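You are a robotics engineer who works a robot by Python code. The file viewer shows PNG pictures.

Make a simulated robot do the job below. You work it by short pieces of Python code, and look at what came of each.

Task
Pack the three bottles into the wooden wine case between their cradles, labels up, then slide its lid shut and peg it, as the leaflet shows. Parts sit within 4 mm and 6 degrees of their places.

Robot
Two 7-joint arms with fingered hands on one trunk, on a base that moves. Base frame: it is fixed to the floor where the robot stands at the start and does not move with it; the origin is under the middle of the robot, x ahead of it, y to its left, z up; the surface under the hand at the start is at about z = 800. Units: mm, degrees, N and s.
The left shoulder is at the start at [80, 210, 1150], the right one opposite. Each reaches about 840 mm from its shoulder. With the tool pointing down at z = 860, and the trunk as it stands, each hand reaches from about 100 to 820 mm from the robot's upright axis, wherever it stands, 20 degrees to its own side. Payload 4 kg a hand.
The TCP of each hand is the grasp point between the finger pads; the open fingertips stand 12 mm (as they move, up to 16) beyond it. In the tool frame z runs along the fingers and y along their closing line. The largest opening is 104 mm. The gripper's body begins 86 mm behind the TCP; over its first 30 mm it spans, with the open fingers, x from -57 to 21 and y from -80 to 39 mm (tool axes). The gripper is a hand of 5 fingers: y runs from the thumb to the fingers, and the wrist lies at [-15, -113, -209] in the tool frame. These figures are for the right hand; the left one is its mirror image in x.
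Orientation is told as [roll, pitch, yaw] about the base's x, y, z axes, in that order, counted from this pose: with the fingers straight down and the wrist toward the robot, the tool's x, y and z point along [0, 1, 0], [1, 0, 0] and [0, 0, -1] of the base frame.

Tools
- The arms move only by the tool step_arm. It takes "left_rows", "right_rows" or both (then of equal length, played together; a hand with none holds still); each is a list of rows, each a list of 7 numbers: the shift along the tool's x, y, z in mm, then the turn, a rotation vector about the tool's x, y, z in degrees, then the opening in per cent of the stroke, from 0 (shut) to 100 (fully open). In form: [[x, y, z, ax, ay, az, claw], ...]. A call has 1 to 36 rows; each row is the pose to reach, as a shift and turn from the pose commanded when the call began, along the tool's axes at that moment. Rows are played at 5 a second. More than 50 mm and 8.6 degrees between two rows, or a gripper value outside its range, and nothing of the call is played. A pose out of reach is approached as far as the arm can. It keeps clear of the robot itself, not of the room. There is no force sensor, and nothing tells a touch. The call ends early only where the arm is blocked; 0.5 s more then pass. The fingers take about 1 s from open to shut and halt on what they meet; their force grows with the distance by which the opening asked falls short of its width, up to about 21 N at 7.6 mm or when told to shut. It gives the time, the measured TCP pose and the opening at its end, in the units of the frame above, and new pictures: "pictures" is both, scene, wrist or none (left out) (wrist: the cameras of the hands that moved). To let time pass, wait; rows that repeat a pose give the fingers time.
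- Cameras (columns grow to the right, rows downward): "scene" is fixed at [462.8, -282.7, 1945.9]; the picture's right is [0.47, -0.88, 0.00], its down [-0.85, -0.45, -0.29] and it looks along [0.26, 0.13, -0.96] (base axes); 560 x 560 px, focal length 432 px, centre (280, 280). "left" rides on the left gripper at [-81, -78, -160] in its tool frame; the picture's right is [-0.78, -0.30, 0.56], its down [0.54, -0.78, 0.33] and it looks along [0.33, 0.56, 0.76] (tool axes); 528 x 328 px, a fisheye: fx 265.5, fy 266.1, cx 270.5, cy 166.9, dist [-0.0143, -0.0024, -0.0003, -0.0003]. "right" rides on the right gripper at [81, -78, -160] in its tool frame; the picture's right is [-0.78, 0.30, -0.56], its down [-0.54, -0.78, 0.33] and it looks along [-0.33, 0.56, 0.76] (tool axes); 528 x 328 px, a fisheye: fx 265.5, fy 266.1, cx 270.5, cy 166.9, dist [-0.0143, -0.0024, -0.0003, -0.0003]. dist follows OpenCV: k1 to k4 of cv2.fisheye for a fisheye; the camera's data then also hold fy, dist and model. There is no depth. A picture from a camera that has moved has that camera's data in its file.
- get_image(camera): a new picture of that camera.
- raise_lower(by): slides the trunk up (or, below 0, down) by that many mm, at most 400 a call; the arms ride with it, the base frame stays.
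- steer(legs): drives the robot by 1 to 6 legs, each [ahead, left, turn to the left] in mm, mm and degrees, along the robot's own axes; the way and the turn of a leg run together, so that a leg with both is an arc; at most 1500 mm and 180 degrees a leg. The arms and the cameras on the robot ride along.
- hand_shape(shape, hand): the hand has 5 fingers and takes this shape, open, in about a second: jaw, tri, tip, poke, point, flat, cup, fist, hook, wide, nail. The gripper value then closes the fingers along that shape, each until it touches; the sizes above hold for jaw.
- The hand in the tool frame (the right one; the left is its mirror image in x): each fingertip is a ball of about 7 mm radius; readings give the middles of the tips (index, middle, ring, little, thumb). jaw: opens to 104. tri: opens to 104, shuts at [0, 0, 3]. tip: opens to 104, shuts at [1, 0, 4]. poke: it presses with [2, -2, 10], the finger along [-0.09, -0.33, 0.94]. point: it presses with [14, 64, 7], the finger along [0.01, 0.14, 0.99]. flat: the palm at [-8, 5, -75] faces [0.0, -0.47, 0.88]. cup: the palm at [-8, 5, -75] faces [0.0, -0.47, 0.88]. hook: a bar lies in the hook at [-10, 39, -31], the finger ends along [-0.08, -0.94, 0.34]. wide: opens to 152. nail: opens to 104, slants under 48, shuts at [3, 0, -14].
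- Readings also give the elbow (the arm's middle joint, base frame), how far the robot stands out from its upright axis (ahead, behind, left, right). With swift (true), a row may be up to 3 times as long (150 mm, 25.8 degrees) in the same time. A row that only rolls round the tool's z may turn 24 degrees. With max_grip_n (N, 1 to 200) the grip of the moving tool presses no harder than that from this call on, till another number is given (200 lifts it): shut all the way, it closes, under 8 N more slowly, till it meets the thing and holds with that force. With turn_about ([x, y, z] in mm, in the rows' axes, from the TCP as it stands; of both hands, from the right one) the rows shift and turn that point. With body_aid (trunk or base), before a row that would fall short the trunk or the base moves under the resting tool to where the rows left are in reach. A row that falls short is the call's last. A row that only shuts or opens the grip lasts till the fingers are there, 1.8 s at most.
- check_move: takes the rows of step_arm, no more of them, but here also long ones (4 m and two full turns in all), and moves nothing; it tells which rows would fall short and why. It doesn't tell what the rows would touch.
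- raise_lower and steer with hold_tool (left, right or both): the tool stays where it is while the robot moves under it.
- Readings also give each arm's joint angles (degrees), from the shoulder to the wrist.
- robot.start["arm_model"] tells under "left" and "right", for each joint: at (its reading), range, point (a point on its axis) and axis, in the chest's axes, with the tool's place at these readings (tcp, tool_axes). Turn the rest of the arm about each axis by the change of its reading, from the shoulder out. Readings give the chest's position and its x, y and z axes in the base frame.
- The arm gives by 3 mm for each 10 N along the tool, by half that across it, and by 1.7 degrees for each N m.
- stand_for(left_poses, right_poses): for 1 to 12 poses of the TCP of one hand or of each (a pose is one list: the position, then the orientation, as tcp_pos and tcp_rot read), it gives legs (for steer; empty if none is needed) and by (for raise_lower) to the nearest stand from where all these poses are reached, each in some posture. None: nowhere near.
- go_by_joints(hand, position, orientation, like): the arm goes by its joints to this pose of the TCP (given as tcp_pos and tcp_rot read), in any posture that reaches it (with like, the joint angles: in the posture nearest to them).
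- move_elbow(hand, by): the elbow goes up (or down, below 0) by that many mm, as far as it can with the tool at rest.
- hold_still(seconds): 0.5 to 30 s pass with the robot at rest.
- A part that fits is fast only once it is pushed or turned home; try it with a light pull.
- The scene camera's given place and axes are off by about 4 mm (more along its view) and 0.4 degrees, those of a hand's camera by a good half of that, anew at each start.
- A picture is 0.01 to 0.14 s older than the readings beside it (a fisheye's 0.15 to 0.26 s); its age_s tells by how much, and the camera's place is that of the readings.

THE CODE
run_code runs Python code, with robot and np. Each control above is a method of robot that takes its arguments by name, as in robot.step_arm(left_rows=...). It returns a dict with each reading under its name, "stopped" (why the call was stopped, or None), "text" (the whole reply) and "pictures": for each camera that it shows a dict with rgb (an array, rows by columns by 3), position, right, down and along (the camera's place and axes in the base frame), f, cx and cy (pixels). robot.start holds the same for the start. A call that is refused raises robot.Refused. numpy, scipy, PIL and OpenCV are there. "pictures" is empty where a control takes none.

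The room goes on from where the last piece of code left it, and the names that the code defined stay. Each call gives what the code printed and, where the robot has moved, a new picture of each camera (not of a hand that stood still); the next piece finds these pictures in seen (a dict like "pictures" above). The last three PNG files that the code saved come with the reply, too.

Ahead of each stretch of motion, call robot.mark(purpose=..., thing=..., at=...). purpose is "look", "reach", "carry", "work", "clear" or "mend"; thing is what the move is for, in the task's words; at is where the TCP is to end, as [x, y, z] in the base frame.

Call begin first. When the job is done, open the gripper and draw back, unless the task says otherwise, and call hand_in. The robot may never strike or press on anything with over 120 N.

Request:
begin()

```text
The code runs in /workdir/runs/start0.
time: 0.0
left_tcp_pos: [550.3, 154.6, 1107.2]
left_tcp_rot: [0.0, 0.1, -0.1]
left_width: 103.8
left_shape: jaw
left_fingertips: [[-5.9, 58.7, 3.3], [10.9, 58.7, 4.1], [27.9, 59.8, -0.1], [42.1, 57.4, -18.8], [0.3, -59.0, 2.4]]
left_joint angles: [-28.4, 75.3, 28.4, 90.7, -38.0, -115.5, -20.5]
left_elbow: [330.0, 66.1, 1052.5]
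right_tcp_pos: [562.6, -199.1, 1096.2]
right_tcp_rot: [0.0, 0.1, 0.0]
right_width: 103.4
right_shape: jaw
right_fingertips: [[5.4, 58.5, 2.8], [-11.0, 59.4, 4.3], [-28.3, 59.2, 0.2], [-42.9, 56.8, -19.1], [0.2, -58.8, 1.8]]
right_joint angles: [20.9, 73.0, -27.0, 89.8, 31.0, -115.6, 21.5]
right_elbow: [338.5, -319.1, 1046.6]
trunk travel left (down, up): [-525.0, 315.0]
robot x, y, heading: [2.9, -0.6, 0.3]
stands out: [638.0, 270.0, 297.0, 388.0]
chest position: [3.6, -0.3, 1148.8]
chest axes: [[1.0, 0.0, -0.0032], [0.0, 1.0, 0.0006], [0.0032, -0.0006, 1.0]]
at 0 s; pictures: scene, right, left
```

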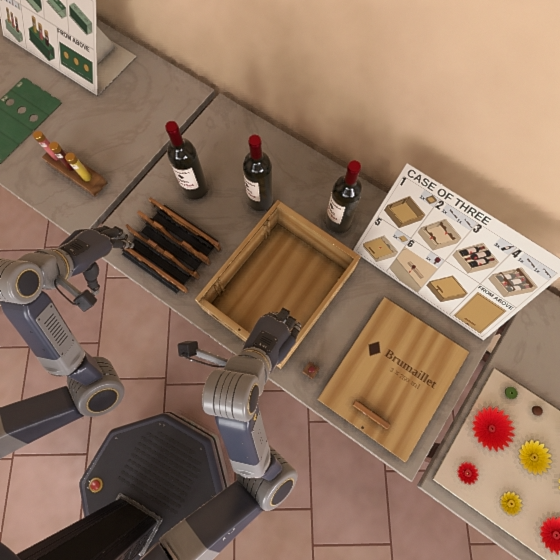

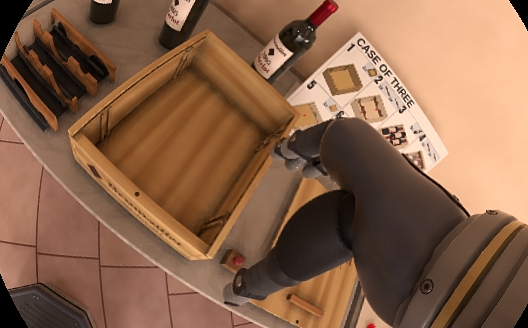

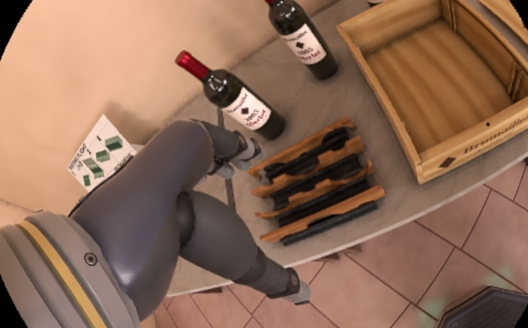

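```python
from PIL import Image
import cv2, json
print(robot.start.keys())
P=robot.start['pictures']
for k,v in P.items():
    print(k,{a:(b if a!='rgb' else b.shape) for a,b in v.items()})
def crop(img,box,s,name):
    im=Image.fromarray(img).crop(box)
    im=im.resize((int(im.width*s),int(im.height*s)),Image.LANCZOS)
    im.save(name)
crop(P['scene']['rgb'],(345,150,560,350),5,'a.png')
crop(P['scene']['rgb'],(100,100,380,400),4,'b.png')
crop(P['right']['rgb'],(0,0,528,328),2.5,'c.png')
print(robot.start['arm_model'])
```

```text
dict_keys(['stopped', 'text', 'time', 'left_tcp_pos', 'left_tcp_rot', 'left_width', 'left_shape', 'left_fingertips', 'left_joint angles', 'left_elbow', 'right_tcp_pos', 'right_tcp_rot', 'right_width', 'right_shape', 'right_fingertips', 'right_joint angles', 'right_elbow', 'trunk travel left (down, up)', 'robot x, y, heading', 'stands out', 'chest position', 'chest axes', 'pictures', 'arm_model'])
scene {'position': array([ 462.8, -282.7, 1945.9]), 'right': array([ 0.4666, -0.8845,  0.    ]), 'down': array([-0.8468, -0.4467, -0.2886]), 'along': array([ 0.2553,  0.1347, -0.9574]), 'f': 432.2, 'cx': 280.0, 'cy': 280.0, 'age_s': 0.097, 'rgb': (560, 560, 3)}
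right {'position': array([ 484. , -116.5, 1255.6]), 'right': array([ 0.2958, -0.7774,  0.5551]), 'down': array([-0.7777, -0.5334, -0.3326]), 'along': array([ 0.5546, -0.3334, -0.7624]), 'f': 265.5, 'cx': 270.5, 'cy': 166.9, 'fy': 266.1, 'dist': array([-0.0143, -0.0024, -0.0003, -0.0003]), 'model': 'fisheye', 'age_s': 0.244, 'rgb': (328, 528, 3)}
left {'position': array([ 473.8,   73.1, 1264.4]), 'right': array([-0.2979, -0.7759, -0.556 ]), 'down': array([-0.7767,  0.5357, -0.3313]), 'along': array([ 0.5549,  0.3331, -0.7623]), 'f': 265.5, 'cx': 270.5, 'cy': 166.9, 'fy': 266.1, 'dist': array([-0.0143, -0.0024, -0.0003, -0.0003]), 'model': 'fisheye', 'age_s': 0.23, 'rgb': (328, 528, 3)}
{'left': {'at': [-28.44, 75.25, 28.39, 90.65, -37.98, -115.54, -20.55], 'range': [[-107.0, 107.0], [-66.0, 124.0], [-147.0, 147.0], [2.0, 147.0], [-164.0, 164.0], [-115.0, 115.0], [-172.0, 172.0]], 'point': [[76.1, 210.8, 70.2], [76.3, 210.7, 0.2], [152.9, 169.3, -22.4], [323.3, 66.3, -92.3], [345.6, 105.9, -5.4], [429.4, 170.6, 169.0], [471.8, 170.6, 113.3]], 'axis': [[-0.0032, 0.0006, 1.0], [-0.4762, -0.8793, -0.001], [-0.8512, 0.4607, 0.2515], [-0.314, -0.8309, 0.4594], [-0.4109, -0.3173, -0.8547], [0.2792, -0.9362, 0.2133], [-0.6059, 0.0006, 0.7955]], 'slides': [False, False, False, False, False, False, False], 'tcp': [544.0, 155.5, -39.7], 'tool_axes': [[0.0, 1.0, -0.0007], [1.0, 0.0, 0.0052], [0.0052, -0.0007, -1.0]]}, 'right': {'at': [20.92, 73.02, -27.01, 89.76, 30.97, -115.56, 21.49], 'range': [[-107.0, 107.0], [-66.0, 124.0], [-147.0, 147.0], [2.0, 147.0], [-164.0, 164.0], [-115.0, 115.0], [-172.0, 172.0]], 'point': [[76.1, -209.2, 70.5], [76.3, -209.3, 0.5], [156.8, -240.0, -25.5], [336.6, -318.4, -103.3], [357.7, -279.8, -15.6], [440.6, -212.4, 158.2], [483.0, -212.4, 102.5]], 'axis':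 [[0.0032, -0.0006, -1.0], [-0.3571, -0.9341, -0.0006], [0.8943, -0.3417, -0.2889], [-0.1956, -0.8793, 0.4343], [0.4062, 0.3305, 0.8519], [0.2916, -0.9305, 0.2219], [0.606, 0.0002, -0.7954]], 'slides': [False, False, False, False, False, False, False], 'tcp': [555.1, -197.4, -50.5], 'tool_axes': [[-0.0001, 1.0, 0.0001], [1.0, 0.0001, 0.0053], [0.0053, 0.0001, -1.0]]}}
at 0 s; pictures: a.png, b.png, c.png
```

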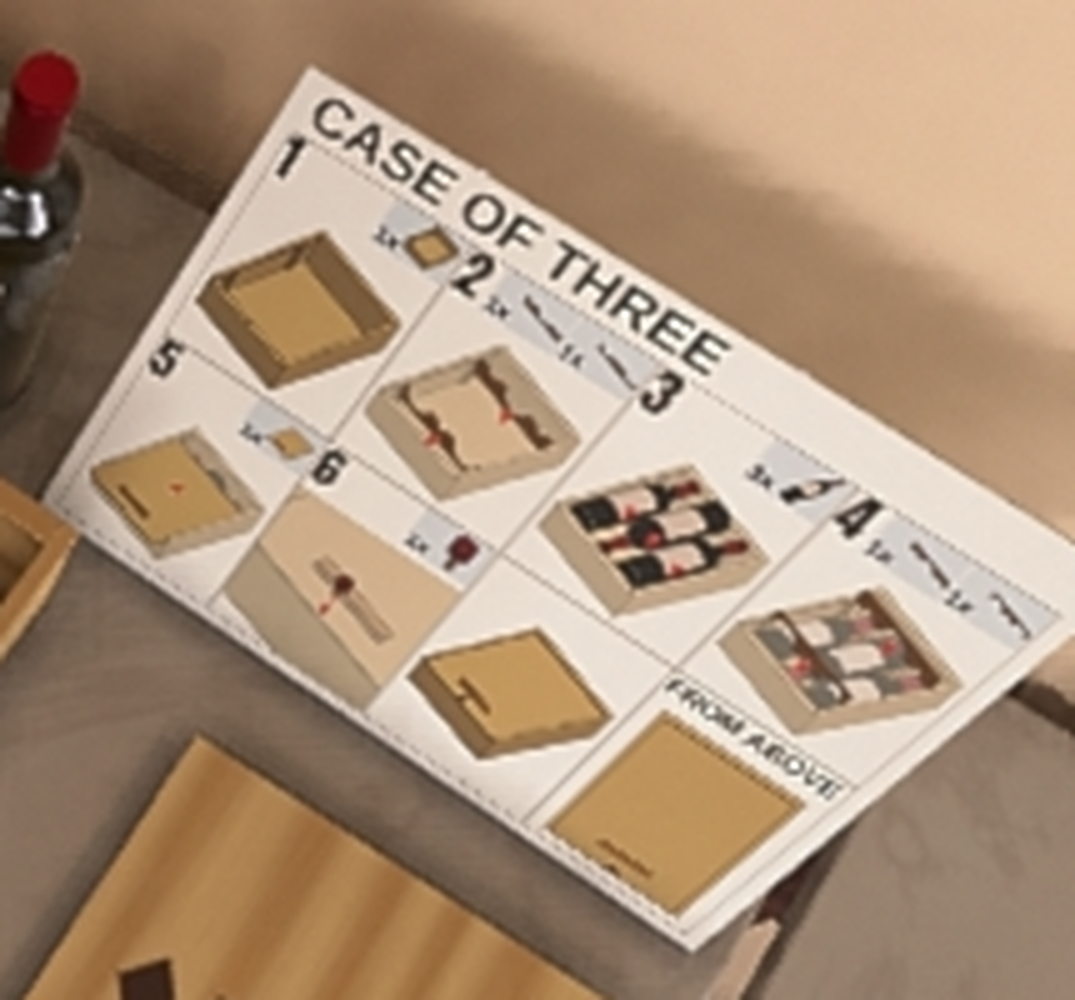

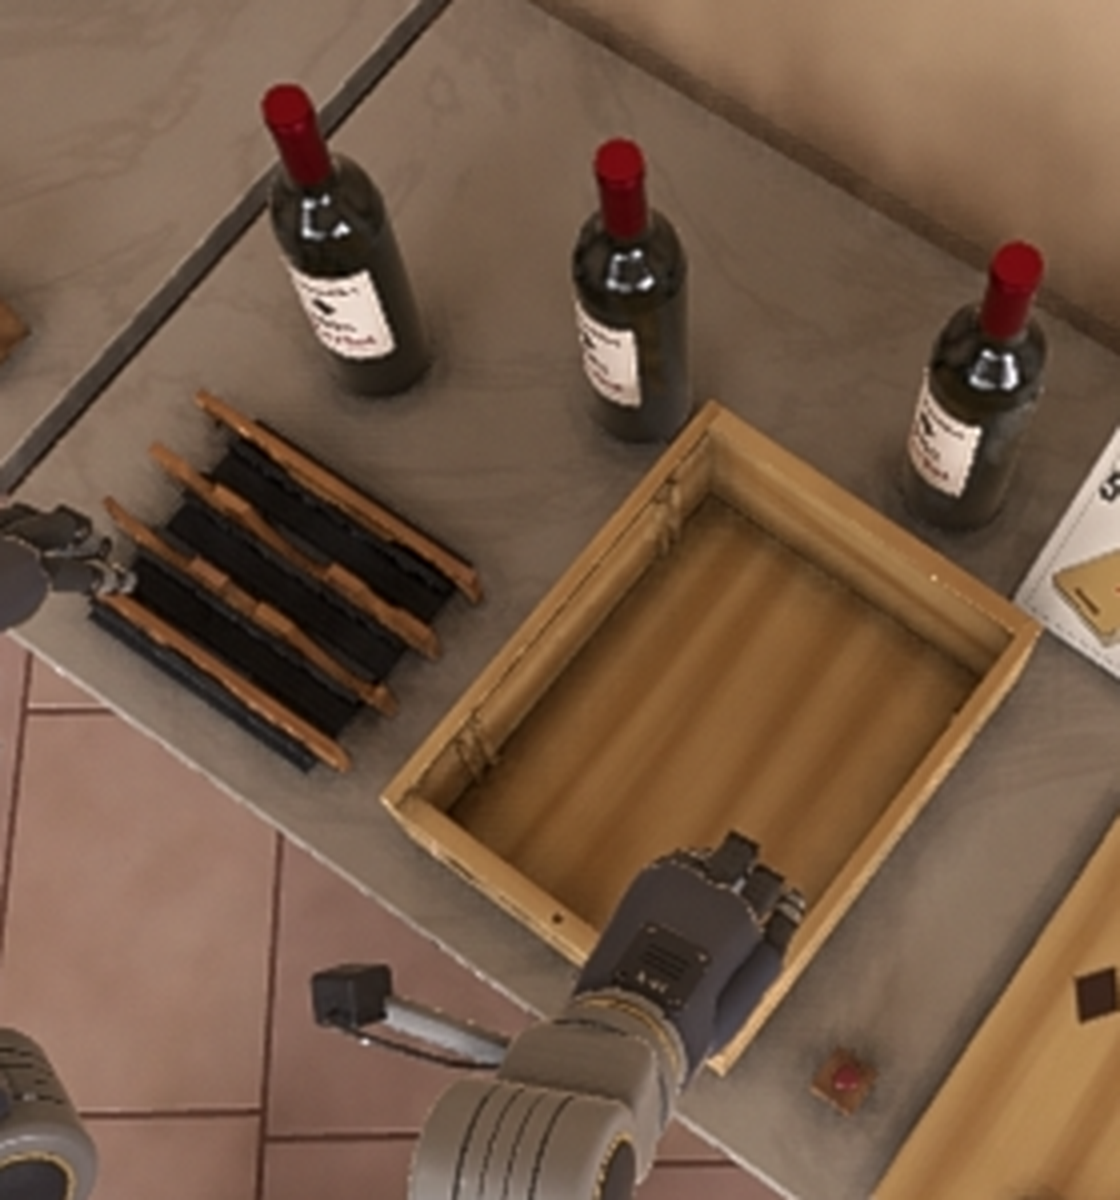

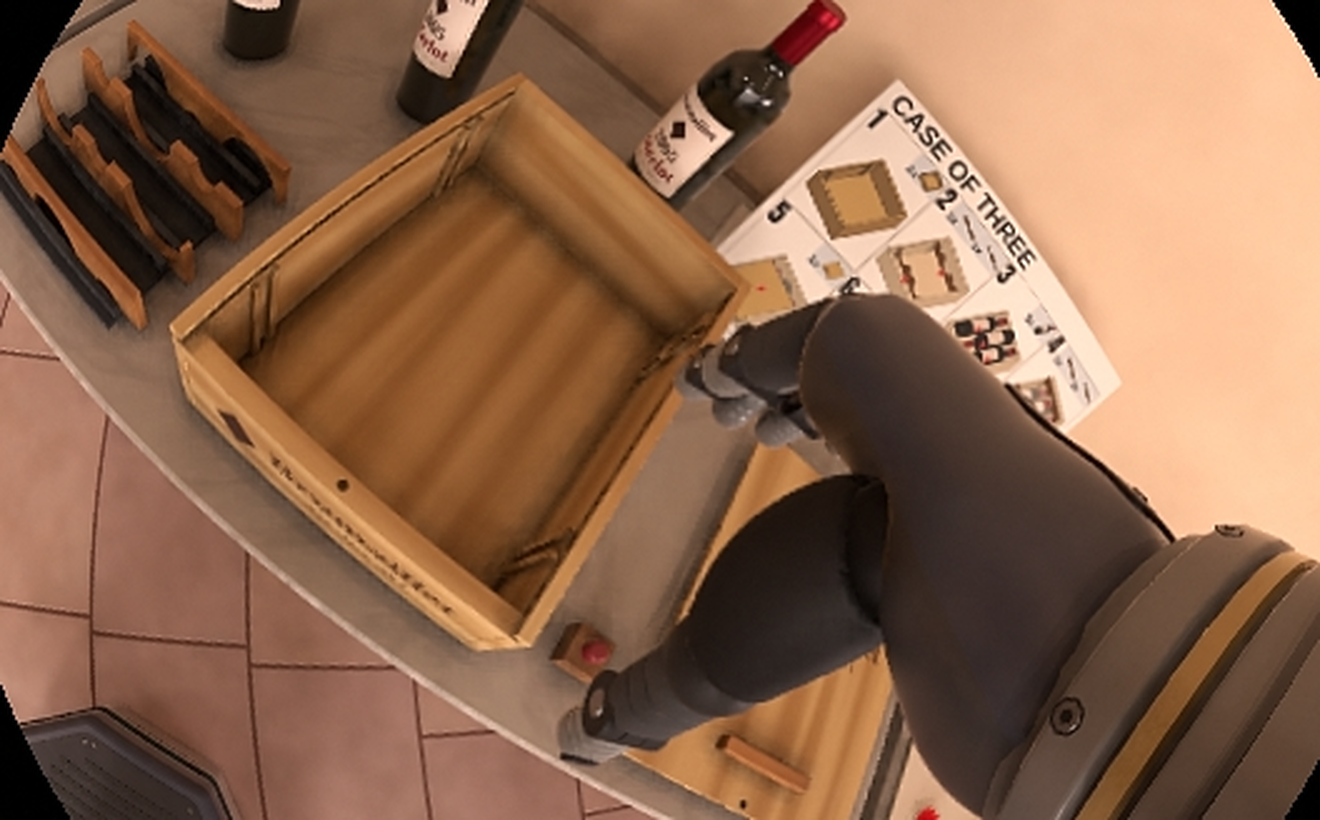

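```python
from scipy.spatial.transform import Rotation as Rot
from scipy.optimize import least_squares
from PIL import ImageDraw
np.set_printoptions(precision=2,suppress=True,linewidth=160)
def camR(c):
    R=np.array([c['right'],c['down'],c['along']],float)
    u,s,vt=np.linalg.svd(R); return u@vt
def proj(c,X):
    X=np.asarray(X,float); sh=X.shape[:-1]
    Y=(X.reshape(-1,3)-c['position'])@camR(c).T
    if c.get('model')=='fisheye':
        r=np.hypot(Y[:,0],Y[:,1]); th=np.arctan2(r,Y[:,2]); k=c['dist']
        td=th*(1+k[0]*th**2+k[1]*th**4+k[2]*th**6+k[3]*th**8)
        s=td/np.maximum(r,1e-9)
        uv=np.c_[c['f']*Y[:,0]*s+c['cx'],c['fy']*Y[:,1]*s+c['cy']]
    else:
        uv=np.c_[c['f']*Y[:,0]/Y[:,2]+c['cx'],c['f']*Y[:,1]/Y[:,2]+c['cy']]
    return uv.reshape(sh+(2,))
def ray(c,u,v):
    if c.get('model')=='fisheye':
        x=(u-c['cx'])/c['f']; y=(v-c['cy'])/c['fy']; td=np.hypot(x,y); th=td; k=c['dist']
        for i in range(20): th=td/(1+k[0]*th**2+k[1]*th**4+k[2]*th**6+k[3]*th**8)
        d=np.array([x/td*np.sin(th),y/td*np.sin(th),np.cos(th)])
    else:
        d=np.array([(u-c['cx'])/c['f'],(v-c['cy'])/c['f'],1.]); d/=np.linalg.norm(d)
    return camR(c).T@d
def onz(c,u,v,z):
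    d=ray(c,u,v); p=np.array(c['position']); return p+d*(z-p[2])/d[2]
def onplane(c,u,v,p0,n):
    d=ray(c,u,v); p=np.array(c['position']); return p+d*np.dot(np.array(p0)-p,n)/np.dot(d,n)
def tri(obs):
    A=np.zeros((3,3)); b=np.zeros(3)
    for c,u,v in obs:
        d=ray(c,u,v); M=np.eye(3)-np.outer(d,d); A+=M; b+=M@c['position']
    X=np.linalg.solve(A,b)
    return X,[np.round(proj(c,X)-[u,v],1) for c,u,v in obs]
def avg(cam,n=6):
    ims=[]
    for i in range(n):
        r=robot.get_image(camera=cam); c=r['pictures'][cam]; ims.append(c['rgb'].astype(float))
    c=dict(c); c['rgb']=np.clip(np.mean(ims,0)+.5,0,255).astype(np.uint8); return c
def zoom(c,box,s,name=None,pts=None,step=10,gam=1.0,lines=None):
    x0,y0,x1,y1=box
    img=c['rgb']
    if gam!=1: img=(255*(img/255.)**gam).astype(np.uint8)
    W=int((x1-x0)*s);H=int((y1-y0)*s)
    M=np.array([[1/s,0,x0],[0,1/s,y0]])
    im=cv2.warpAffine(img,M,(W,H),flags=cv2.INTER_CUBIC|cv2.WARP_INVERSE_MAP)
    im=Image.fromarray(im); d=ImageDraw.Draw(im)
    for x in range(int(np.ceil(x0/step)*step),int(x1),step):
        d.line([((x-x0)*s,0),((x-x0)*s,6)],fill=(0,255,255)); d.text(((x-x0)*s+2,6),str(x),fill=(0,255,255))
    for y in range(int(np.ceil(y0/step)*step),int(y1),step):
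        d.line([(0,(y-y0)*s),(6,(y-y0)*s)],fill=(0,255,255)); d.text((8,(y-y0)*s-4),str(y),fill=(0,255,255))
    if pts is not None:
        for p in proj(c,np.array(pts)).reshape(-1,2):
            a,b=(p[0]-x0)*s,(p[1]-y0)*s; d.ellipse([a-2,b-2,a+2,b+2],fill=(0,255,0))
    if lines is not None:
        for A,B in lines:
            q=proj(c,np.linspace(A,B,20)); d.line([((p[0]-x0)*s,(p[1]-y0)*s) for p in q],fill=(0,255,0))
    if name: im.save(name)
    return im
def rect(c,O,U,V,ur,vr,s,name=None,step=20,gam=1.0,grid=False):
    # picture of plane O+u*U+v*V ; columns u from ur[0] to ur[1], rows v from vr[0] to vr[1]
    W=int(abs(ur[1]-ur[0])*s);H=int(abs(vr[1]-vr[0])*s)
    su=np.sign(ur[1]-ur[0]); sv=np.sign(vr[1]-vr[0])
    uu,vv=np.meshgrid(ur[0]+su*np.arange(W)/s,vr[0]+sv*np.arange(H)/s)
    X=np.array(O,float)+uu[...,None]*np.array(U,float)+vv[...,None]*np.array(V,float)
    q=proj(c,X).astype(np.float32)
    img=c['rgb']
    if gam!=1: img=(255*(img/255.)**gam).astype(np.uint8)
    im=Image.fromarray(cv2.remap(img,q[...,0],q[...,1],cv2.INTER_CUBIC)); d=ImageDraw.Draw(im,'RGBA')
    if step:
      for u in range(int(np.ceil(min(ur)/step)*step),int(max(ur))+1,step):
        a=(u-ur[0])*su*s; d.line([(a,0),(a,H if grid else 6)],fill=(0,255,255,70 if grid else 255)); d.text((a+2,6),str(u),fill=(0,255,255))
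      for v in range(int(np.ceil(min(vr)/step)*step),int(max(vr))+1,step):
        a=(v-vr[0])*sv*s; d.line([(0,a),(W if grid else 6,a)],fill=(0,255,255,70 if grid else 255)); d.text((8,a-4),str(v),fill=(0,255,255))
    if name: im.save(name)
    return im
def top(c,z,xr,yr,s,name=None,**k):
    return rect(c,[0,0,z],[0,1,0],[1,0,0],(max(yr),min(yr)),(max(xr),min(xr)),s,name,**k)
S0=avg('scene',10); L0=avg('left',10); R0=avg('right',10)
top(S0,800,(350,1000),(-750,400),1.3,'a.png',step=50)
zoom(L0,(230,90,410,260),6,'b.png',gam=0.7)
zoom(R0,(0,0,140,140),8,'c.png',gam=0.7)
print(robot.get_image(camera='scene')['text'])
```

```text
taken
at 0 s; pictures: a.png, b.png, c.png
```

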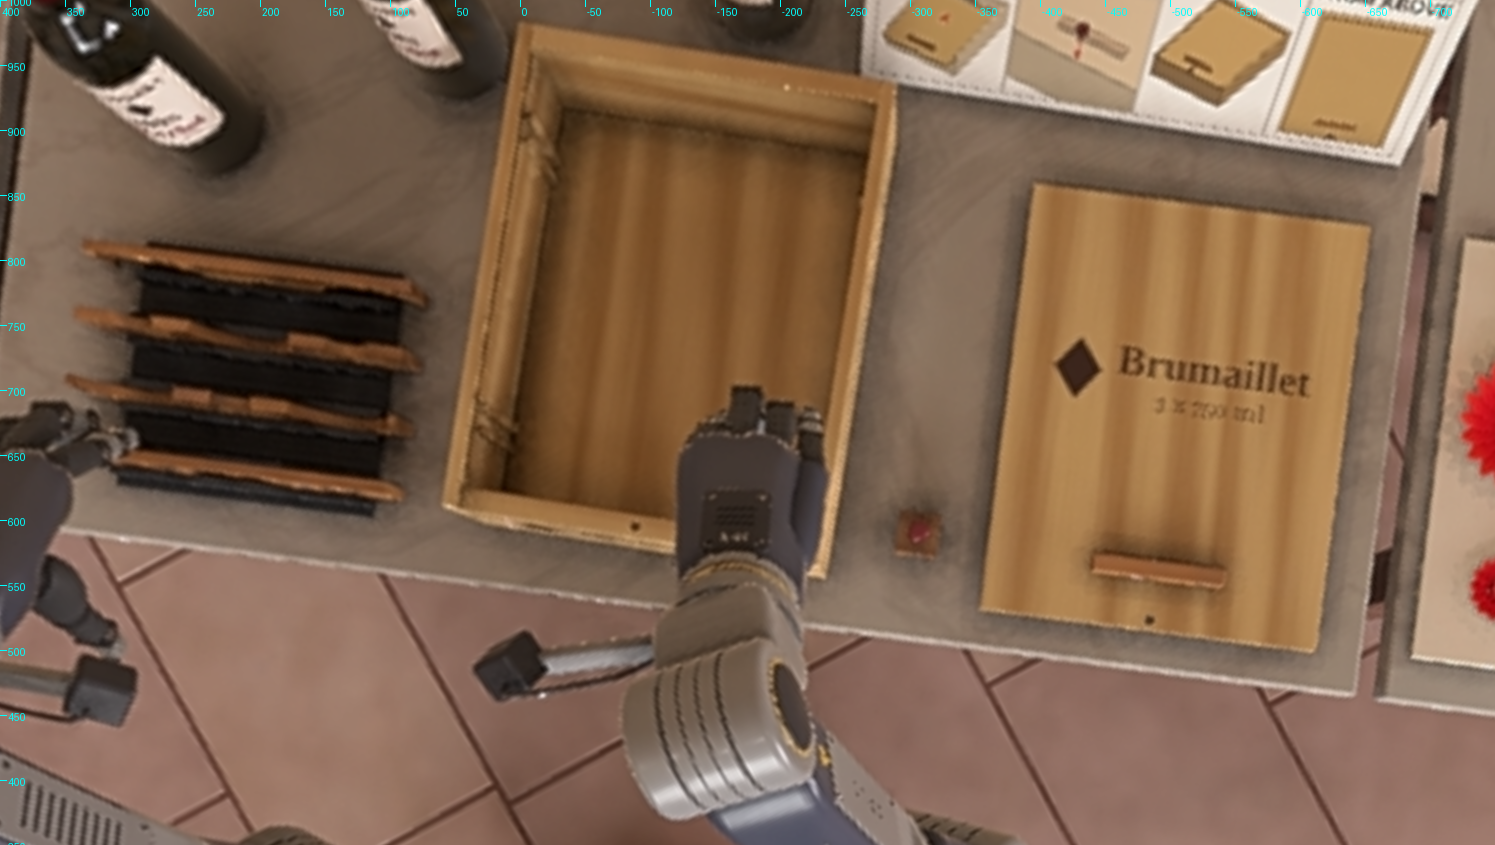

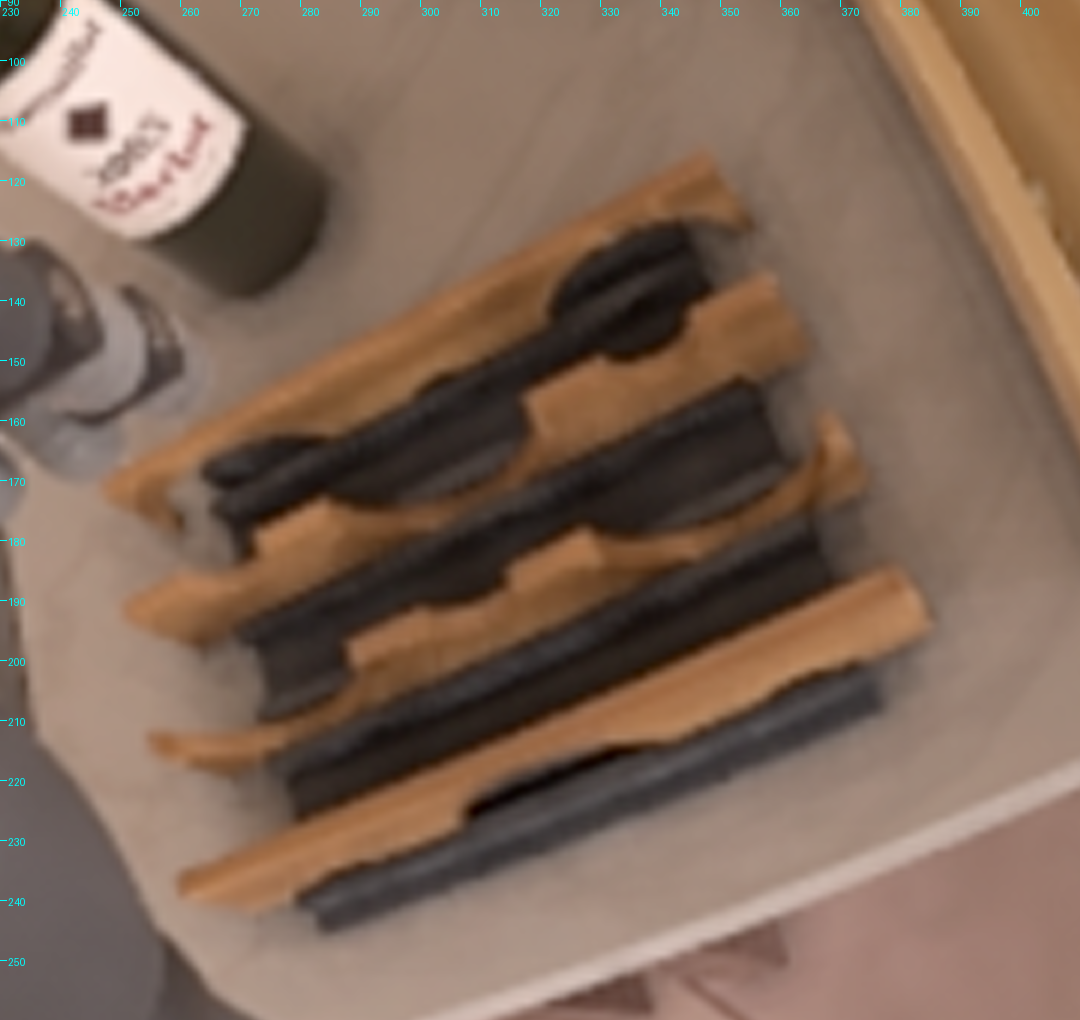

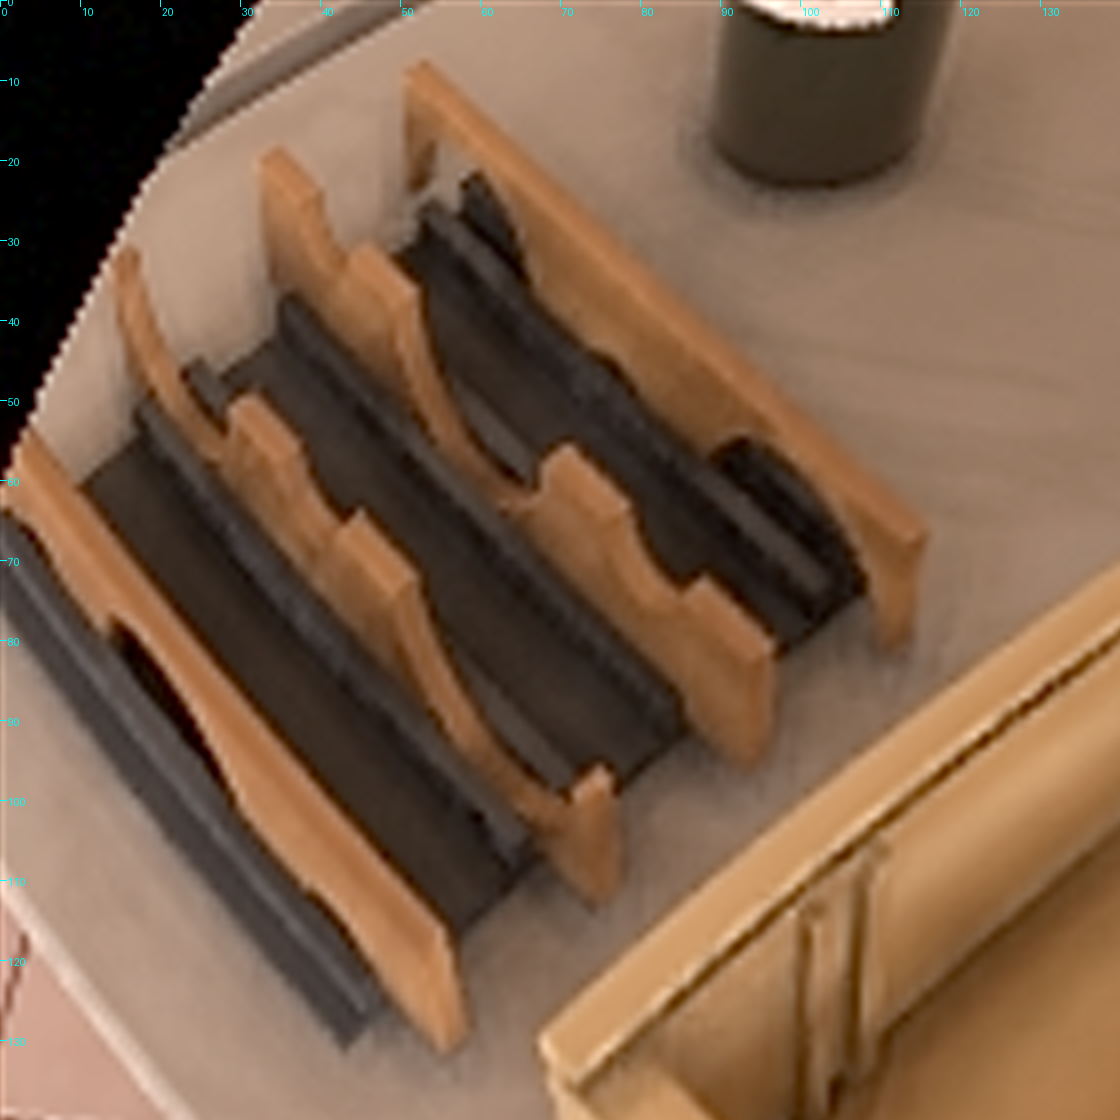

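```python
S0=avg('scene',24); R0=avg('right',24); L0=avg('left',24)
src=np.float32([[345+310/5-.4,150+66/5-.4],[345+1062/5-.4+3,150+612/5-.4+2],[345+692/5-.4,150+951/5-.4],[345+45/5-.4,150+500/5-.4]])
dst=np.float32([[20,20],[1500,20],[1500,1000],[20,1000]])
H=cv2.getPerspectiveTransform(src,dst)
im=cv2.warpPerspective(S0['rgb'],H,(1520,1020),flags=cv2.INTER_LANCZOS4)
b=cv2.GaussianBlur(im,(0,0),5); im=cv2.addWeighted(im,1.7,b,-0.7,0)
Image.fromarray(im).save('a.png')
zoom(R0,(280,20,460,190),7,'b.png')
zoom(R0,(55,20,310,275),5,'c.png',gam=0.8)
```

```text
at 0 s; pictures: a.png, b.png, c.png
```

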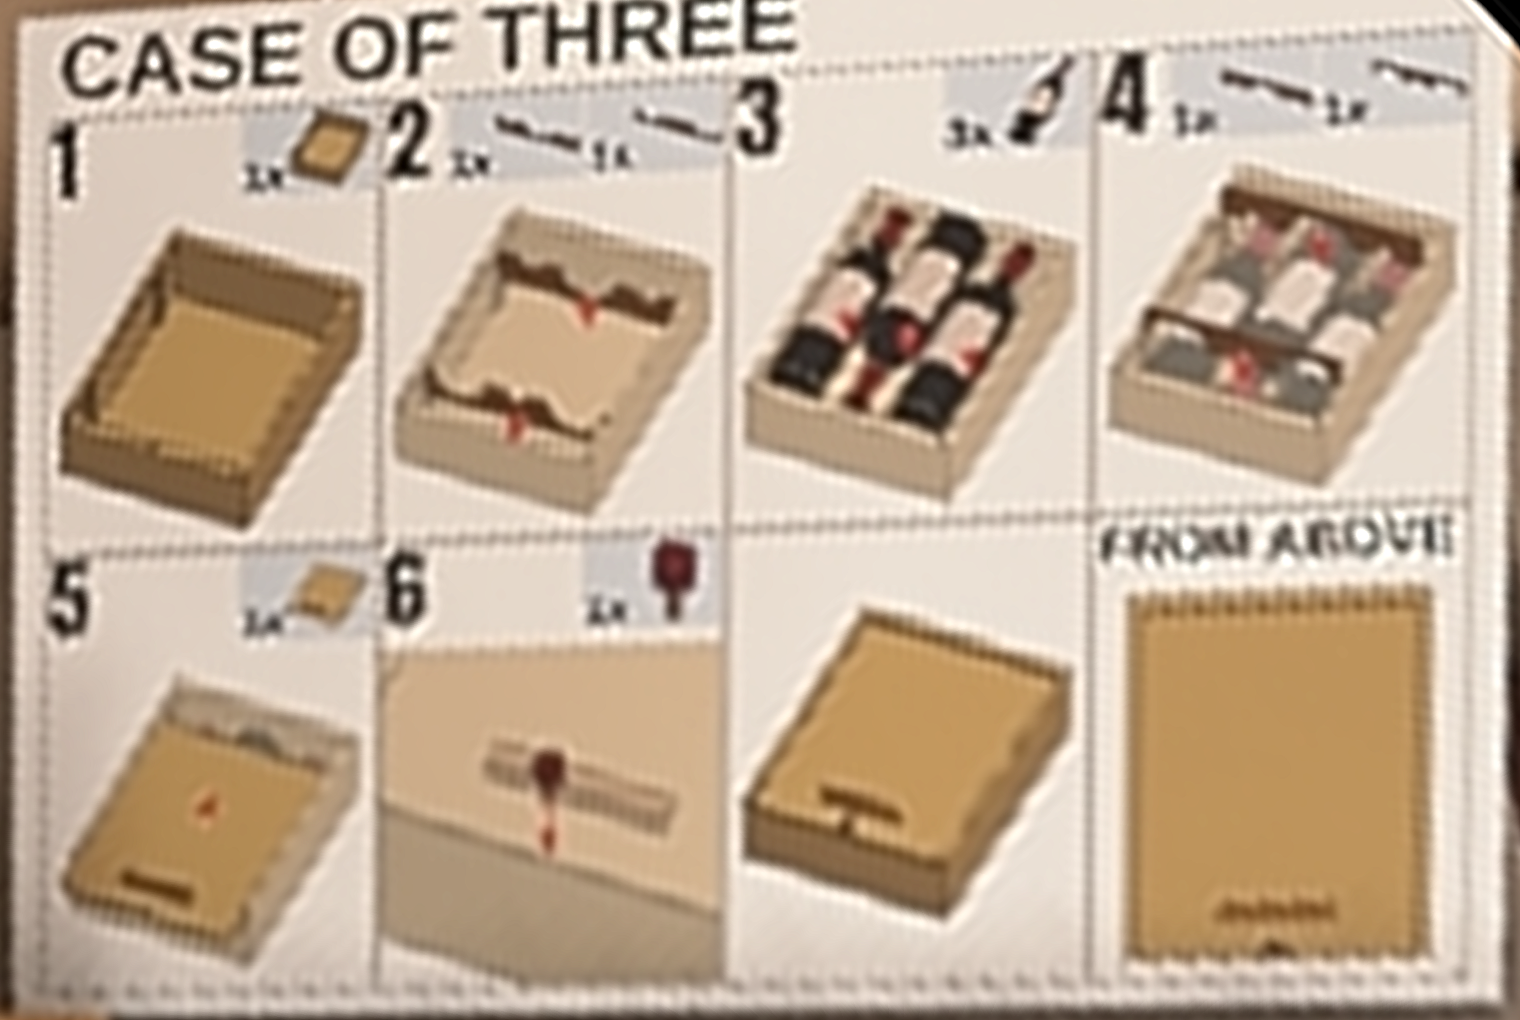

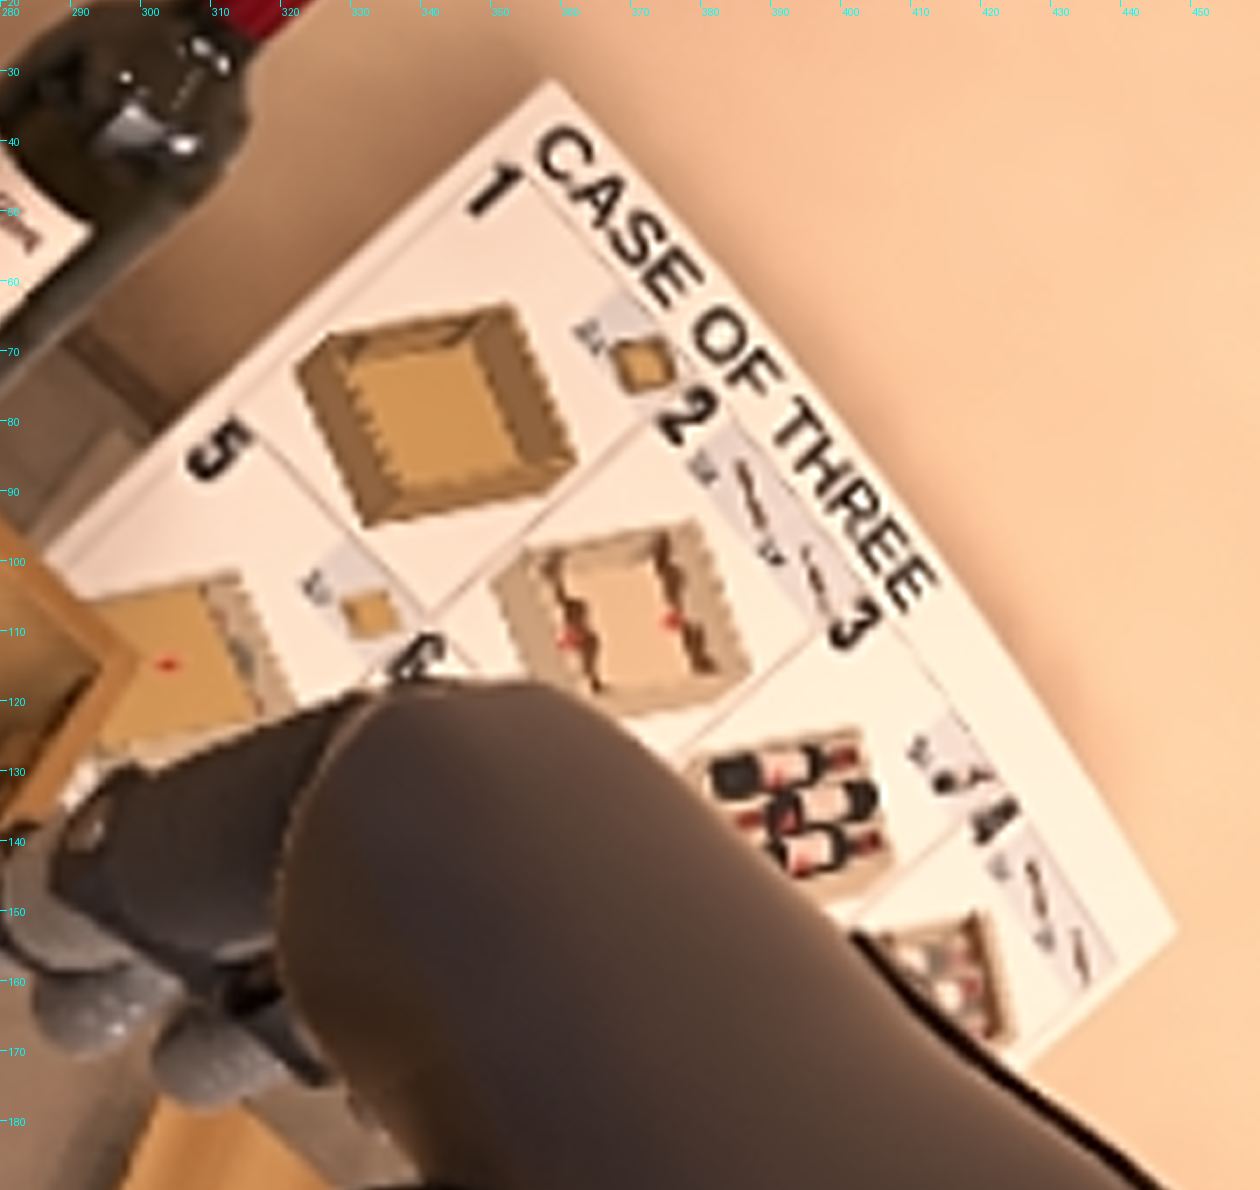

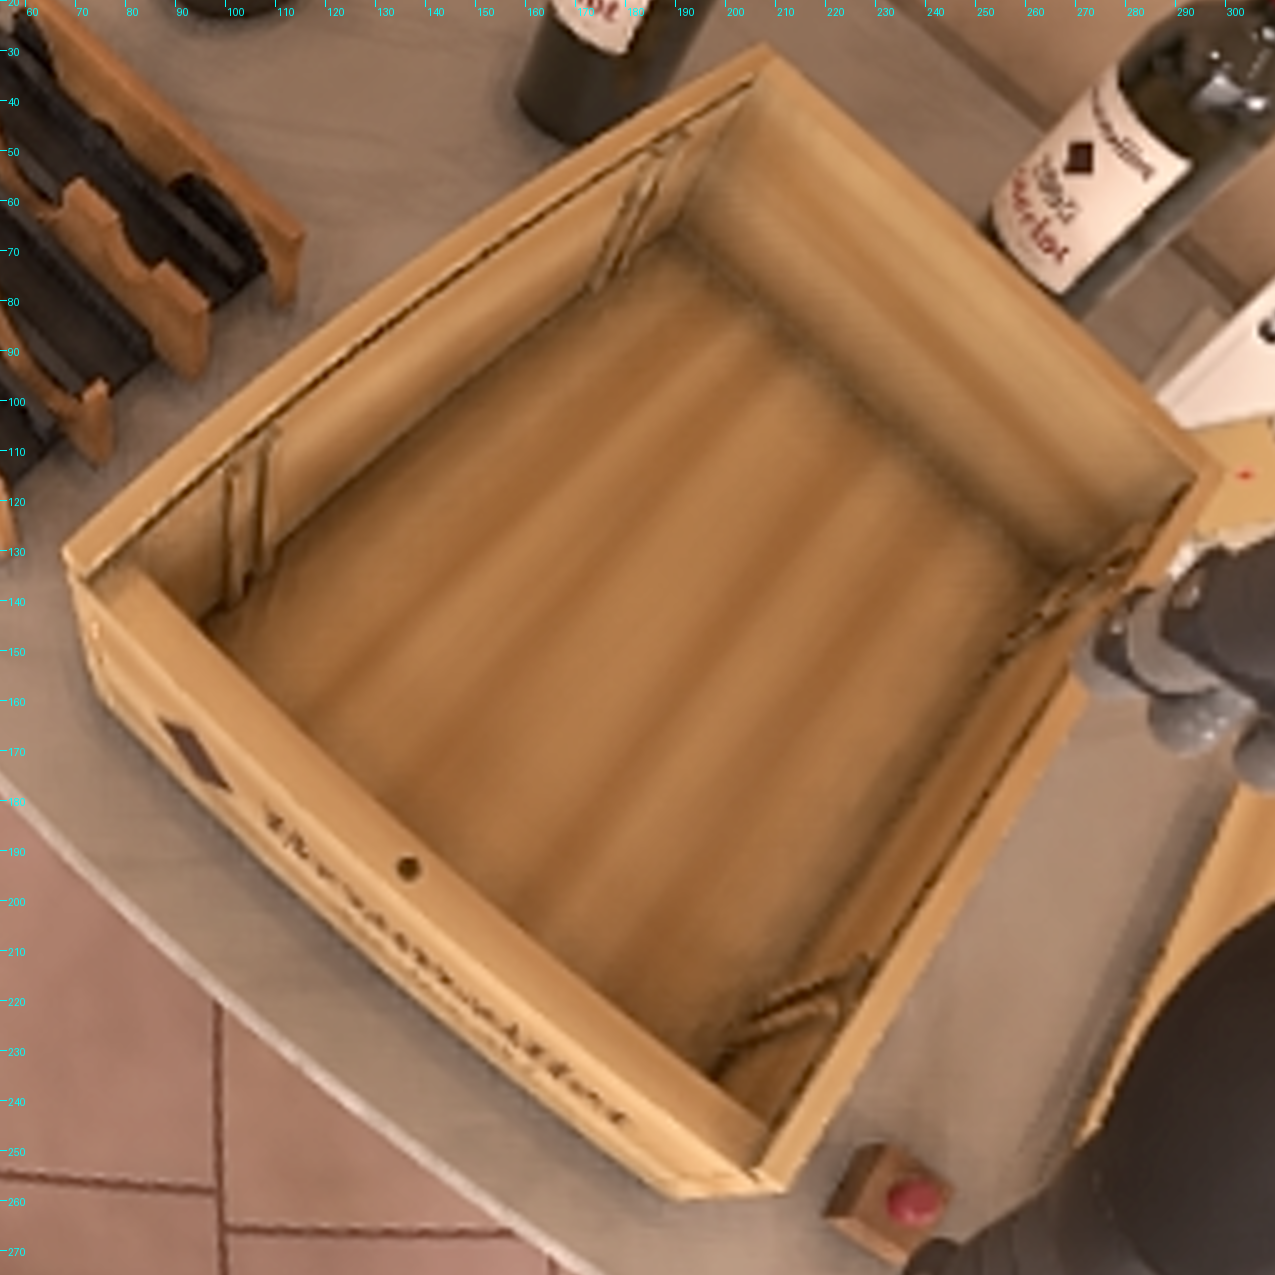

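```python
zoom(L0,(325,0,528,200),6,'a.png',gam=0.8)
zoom(S0,(185,190,370,385),6,'b.png',gam=0.8)
zoom(L0,(160,0,350,150),6,'c.png',gam=0.8)
```

```text
at 0 s; pictures: a.png, b.png, c.png
```

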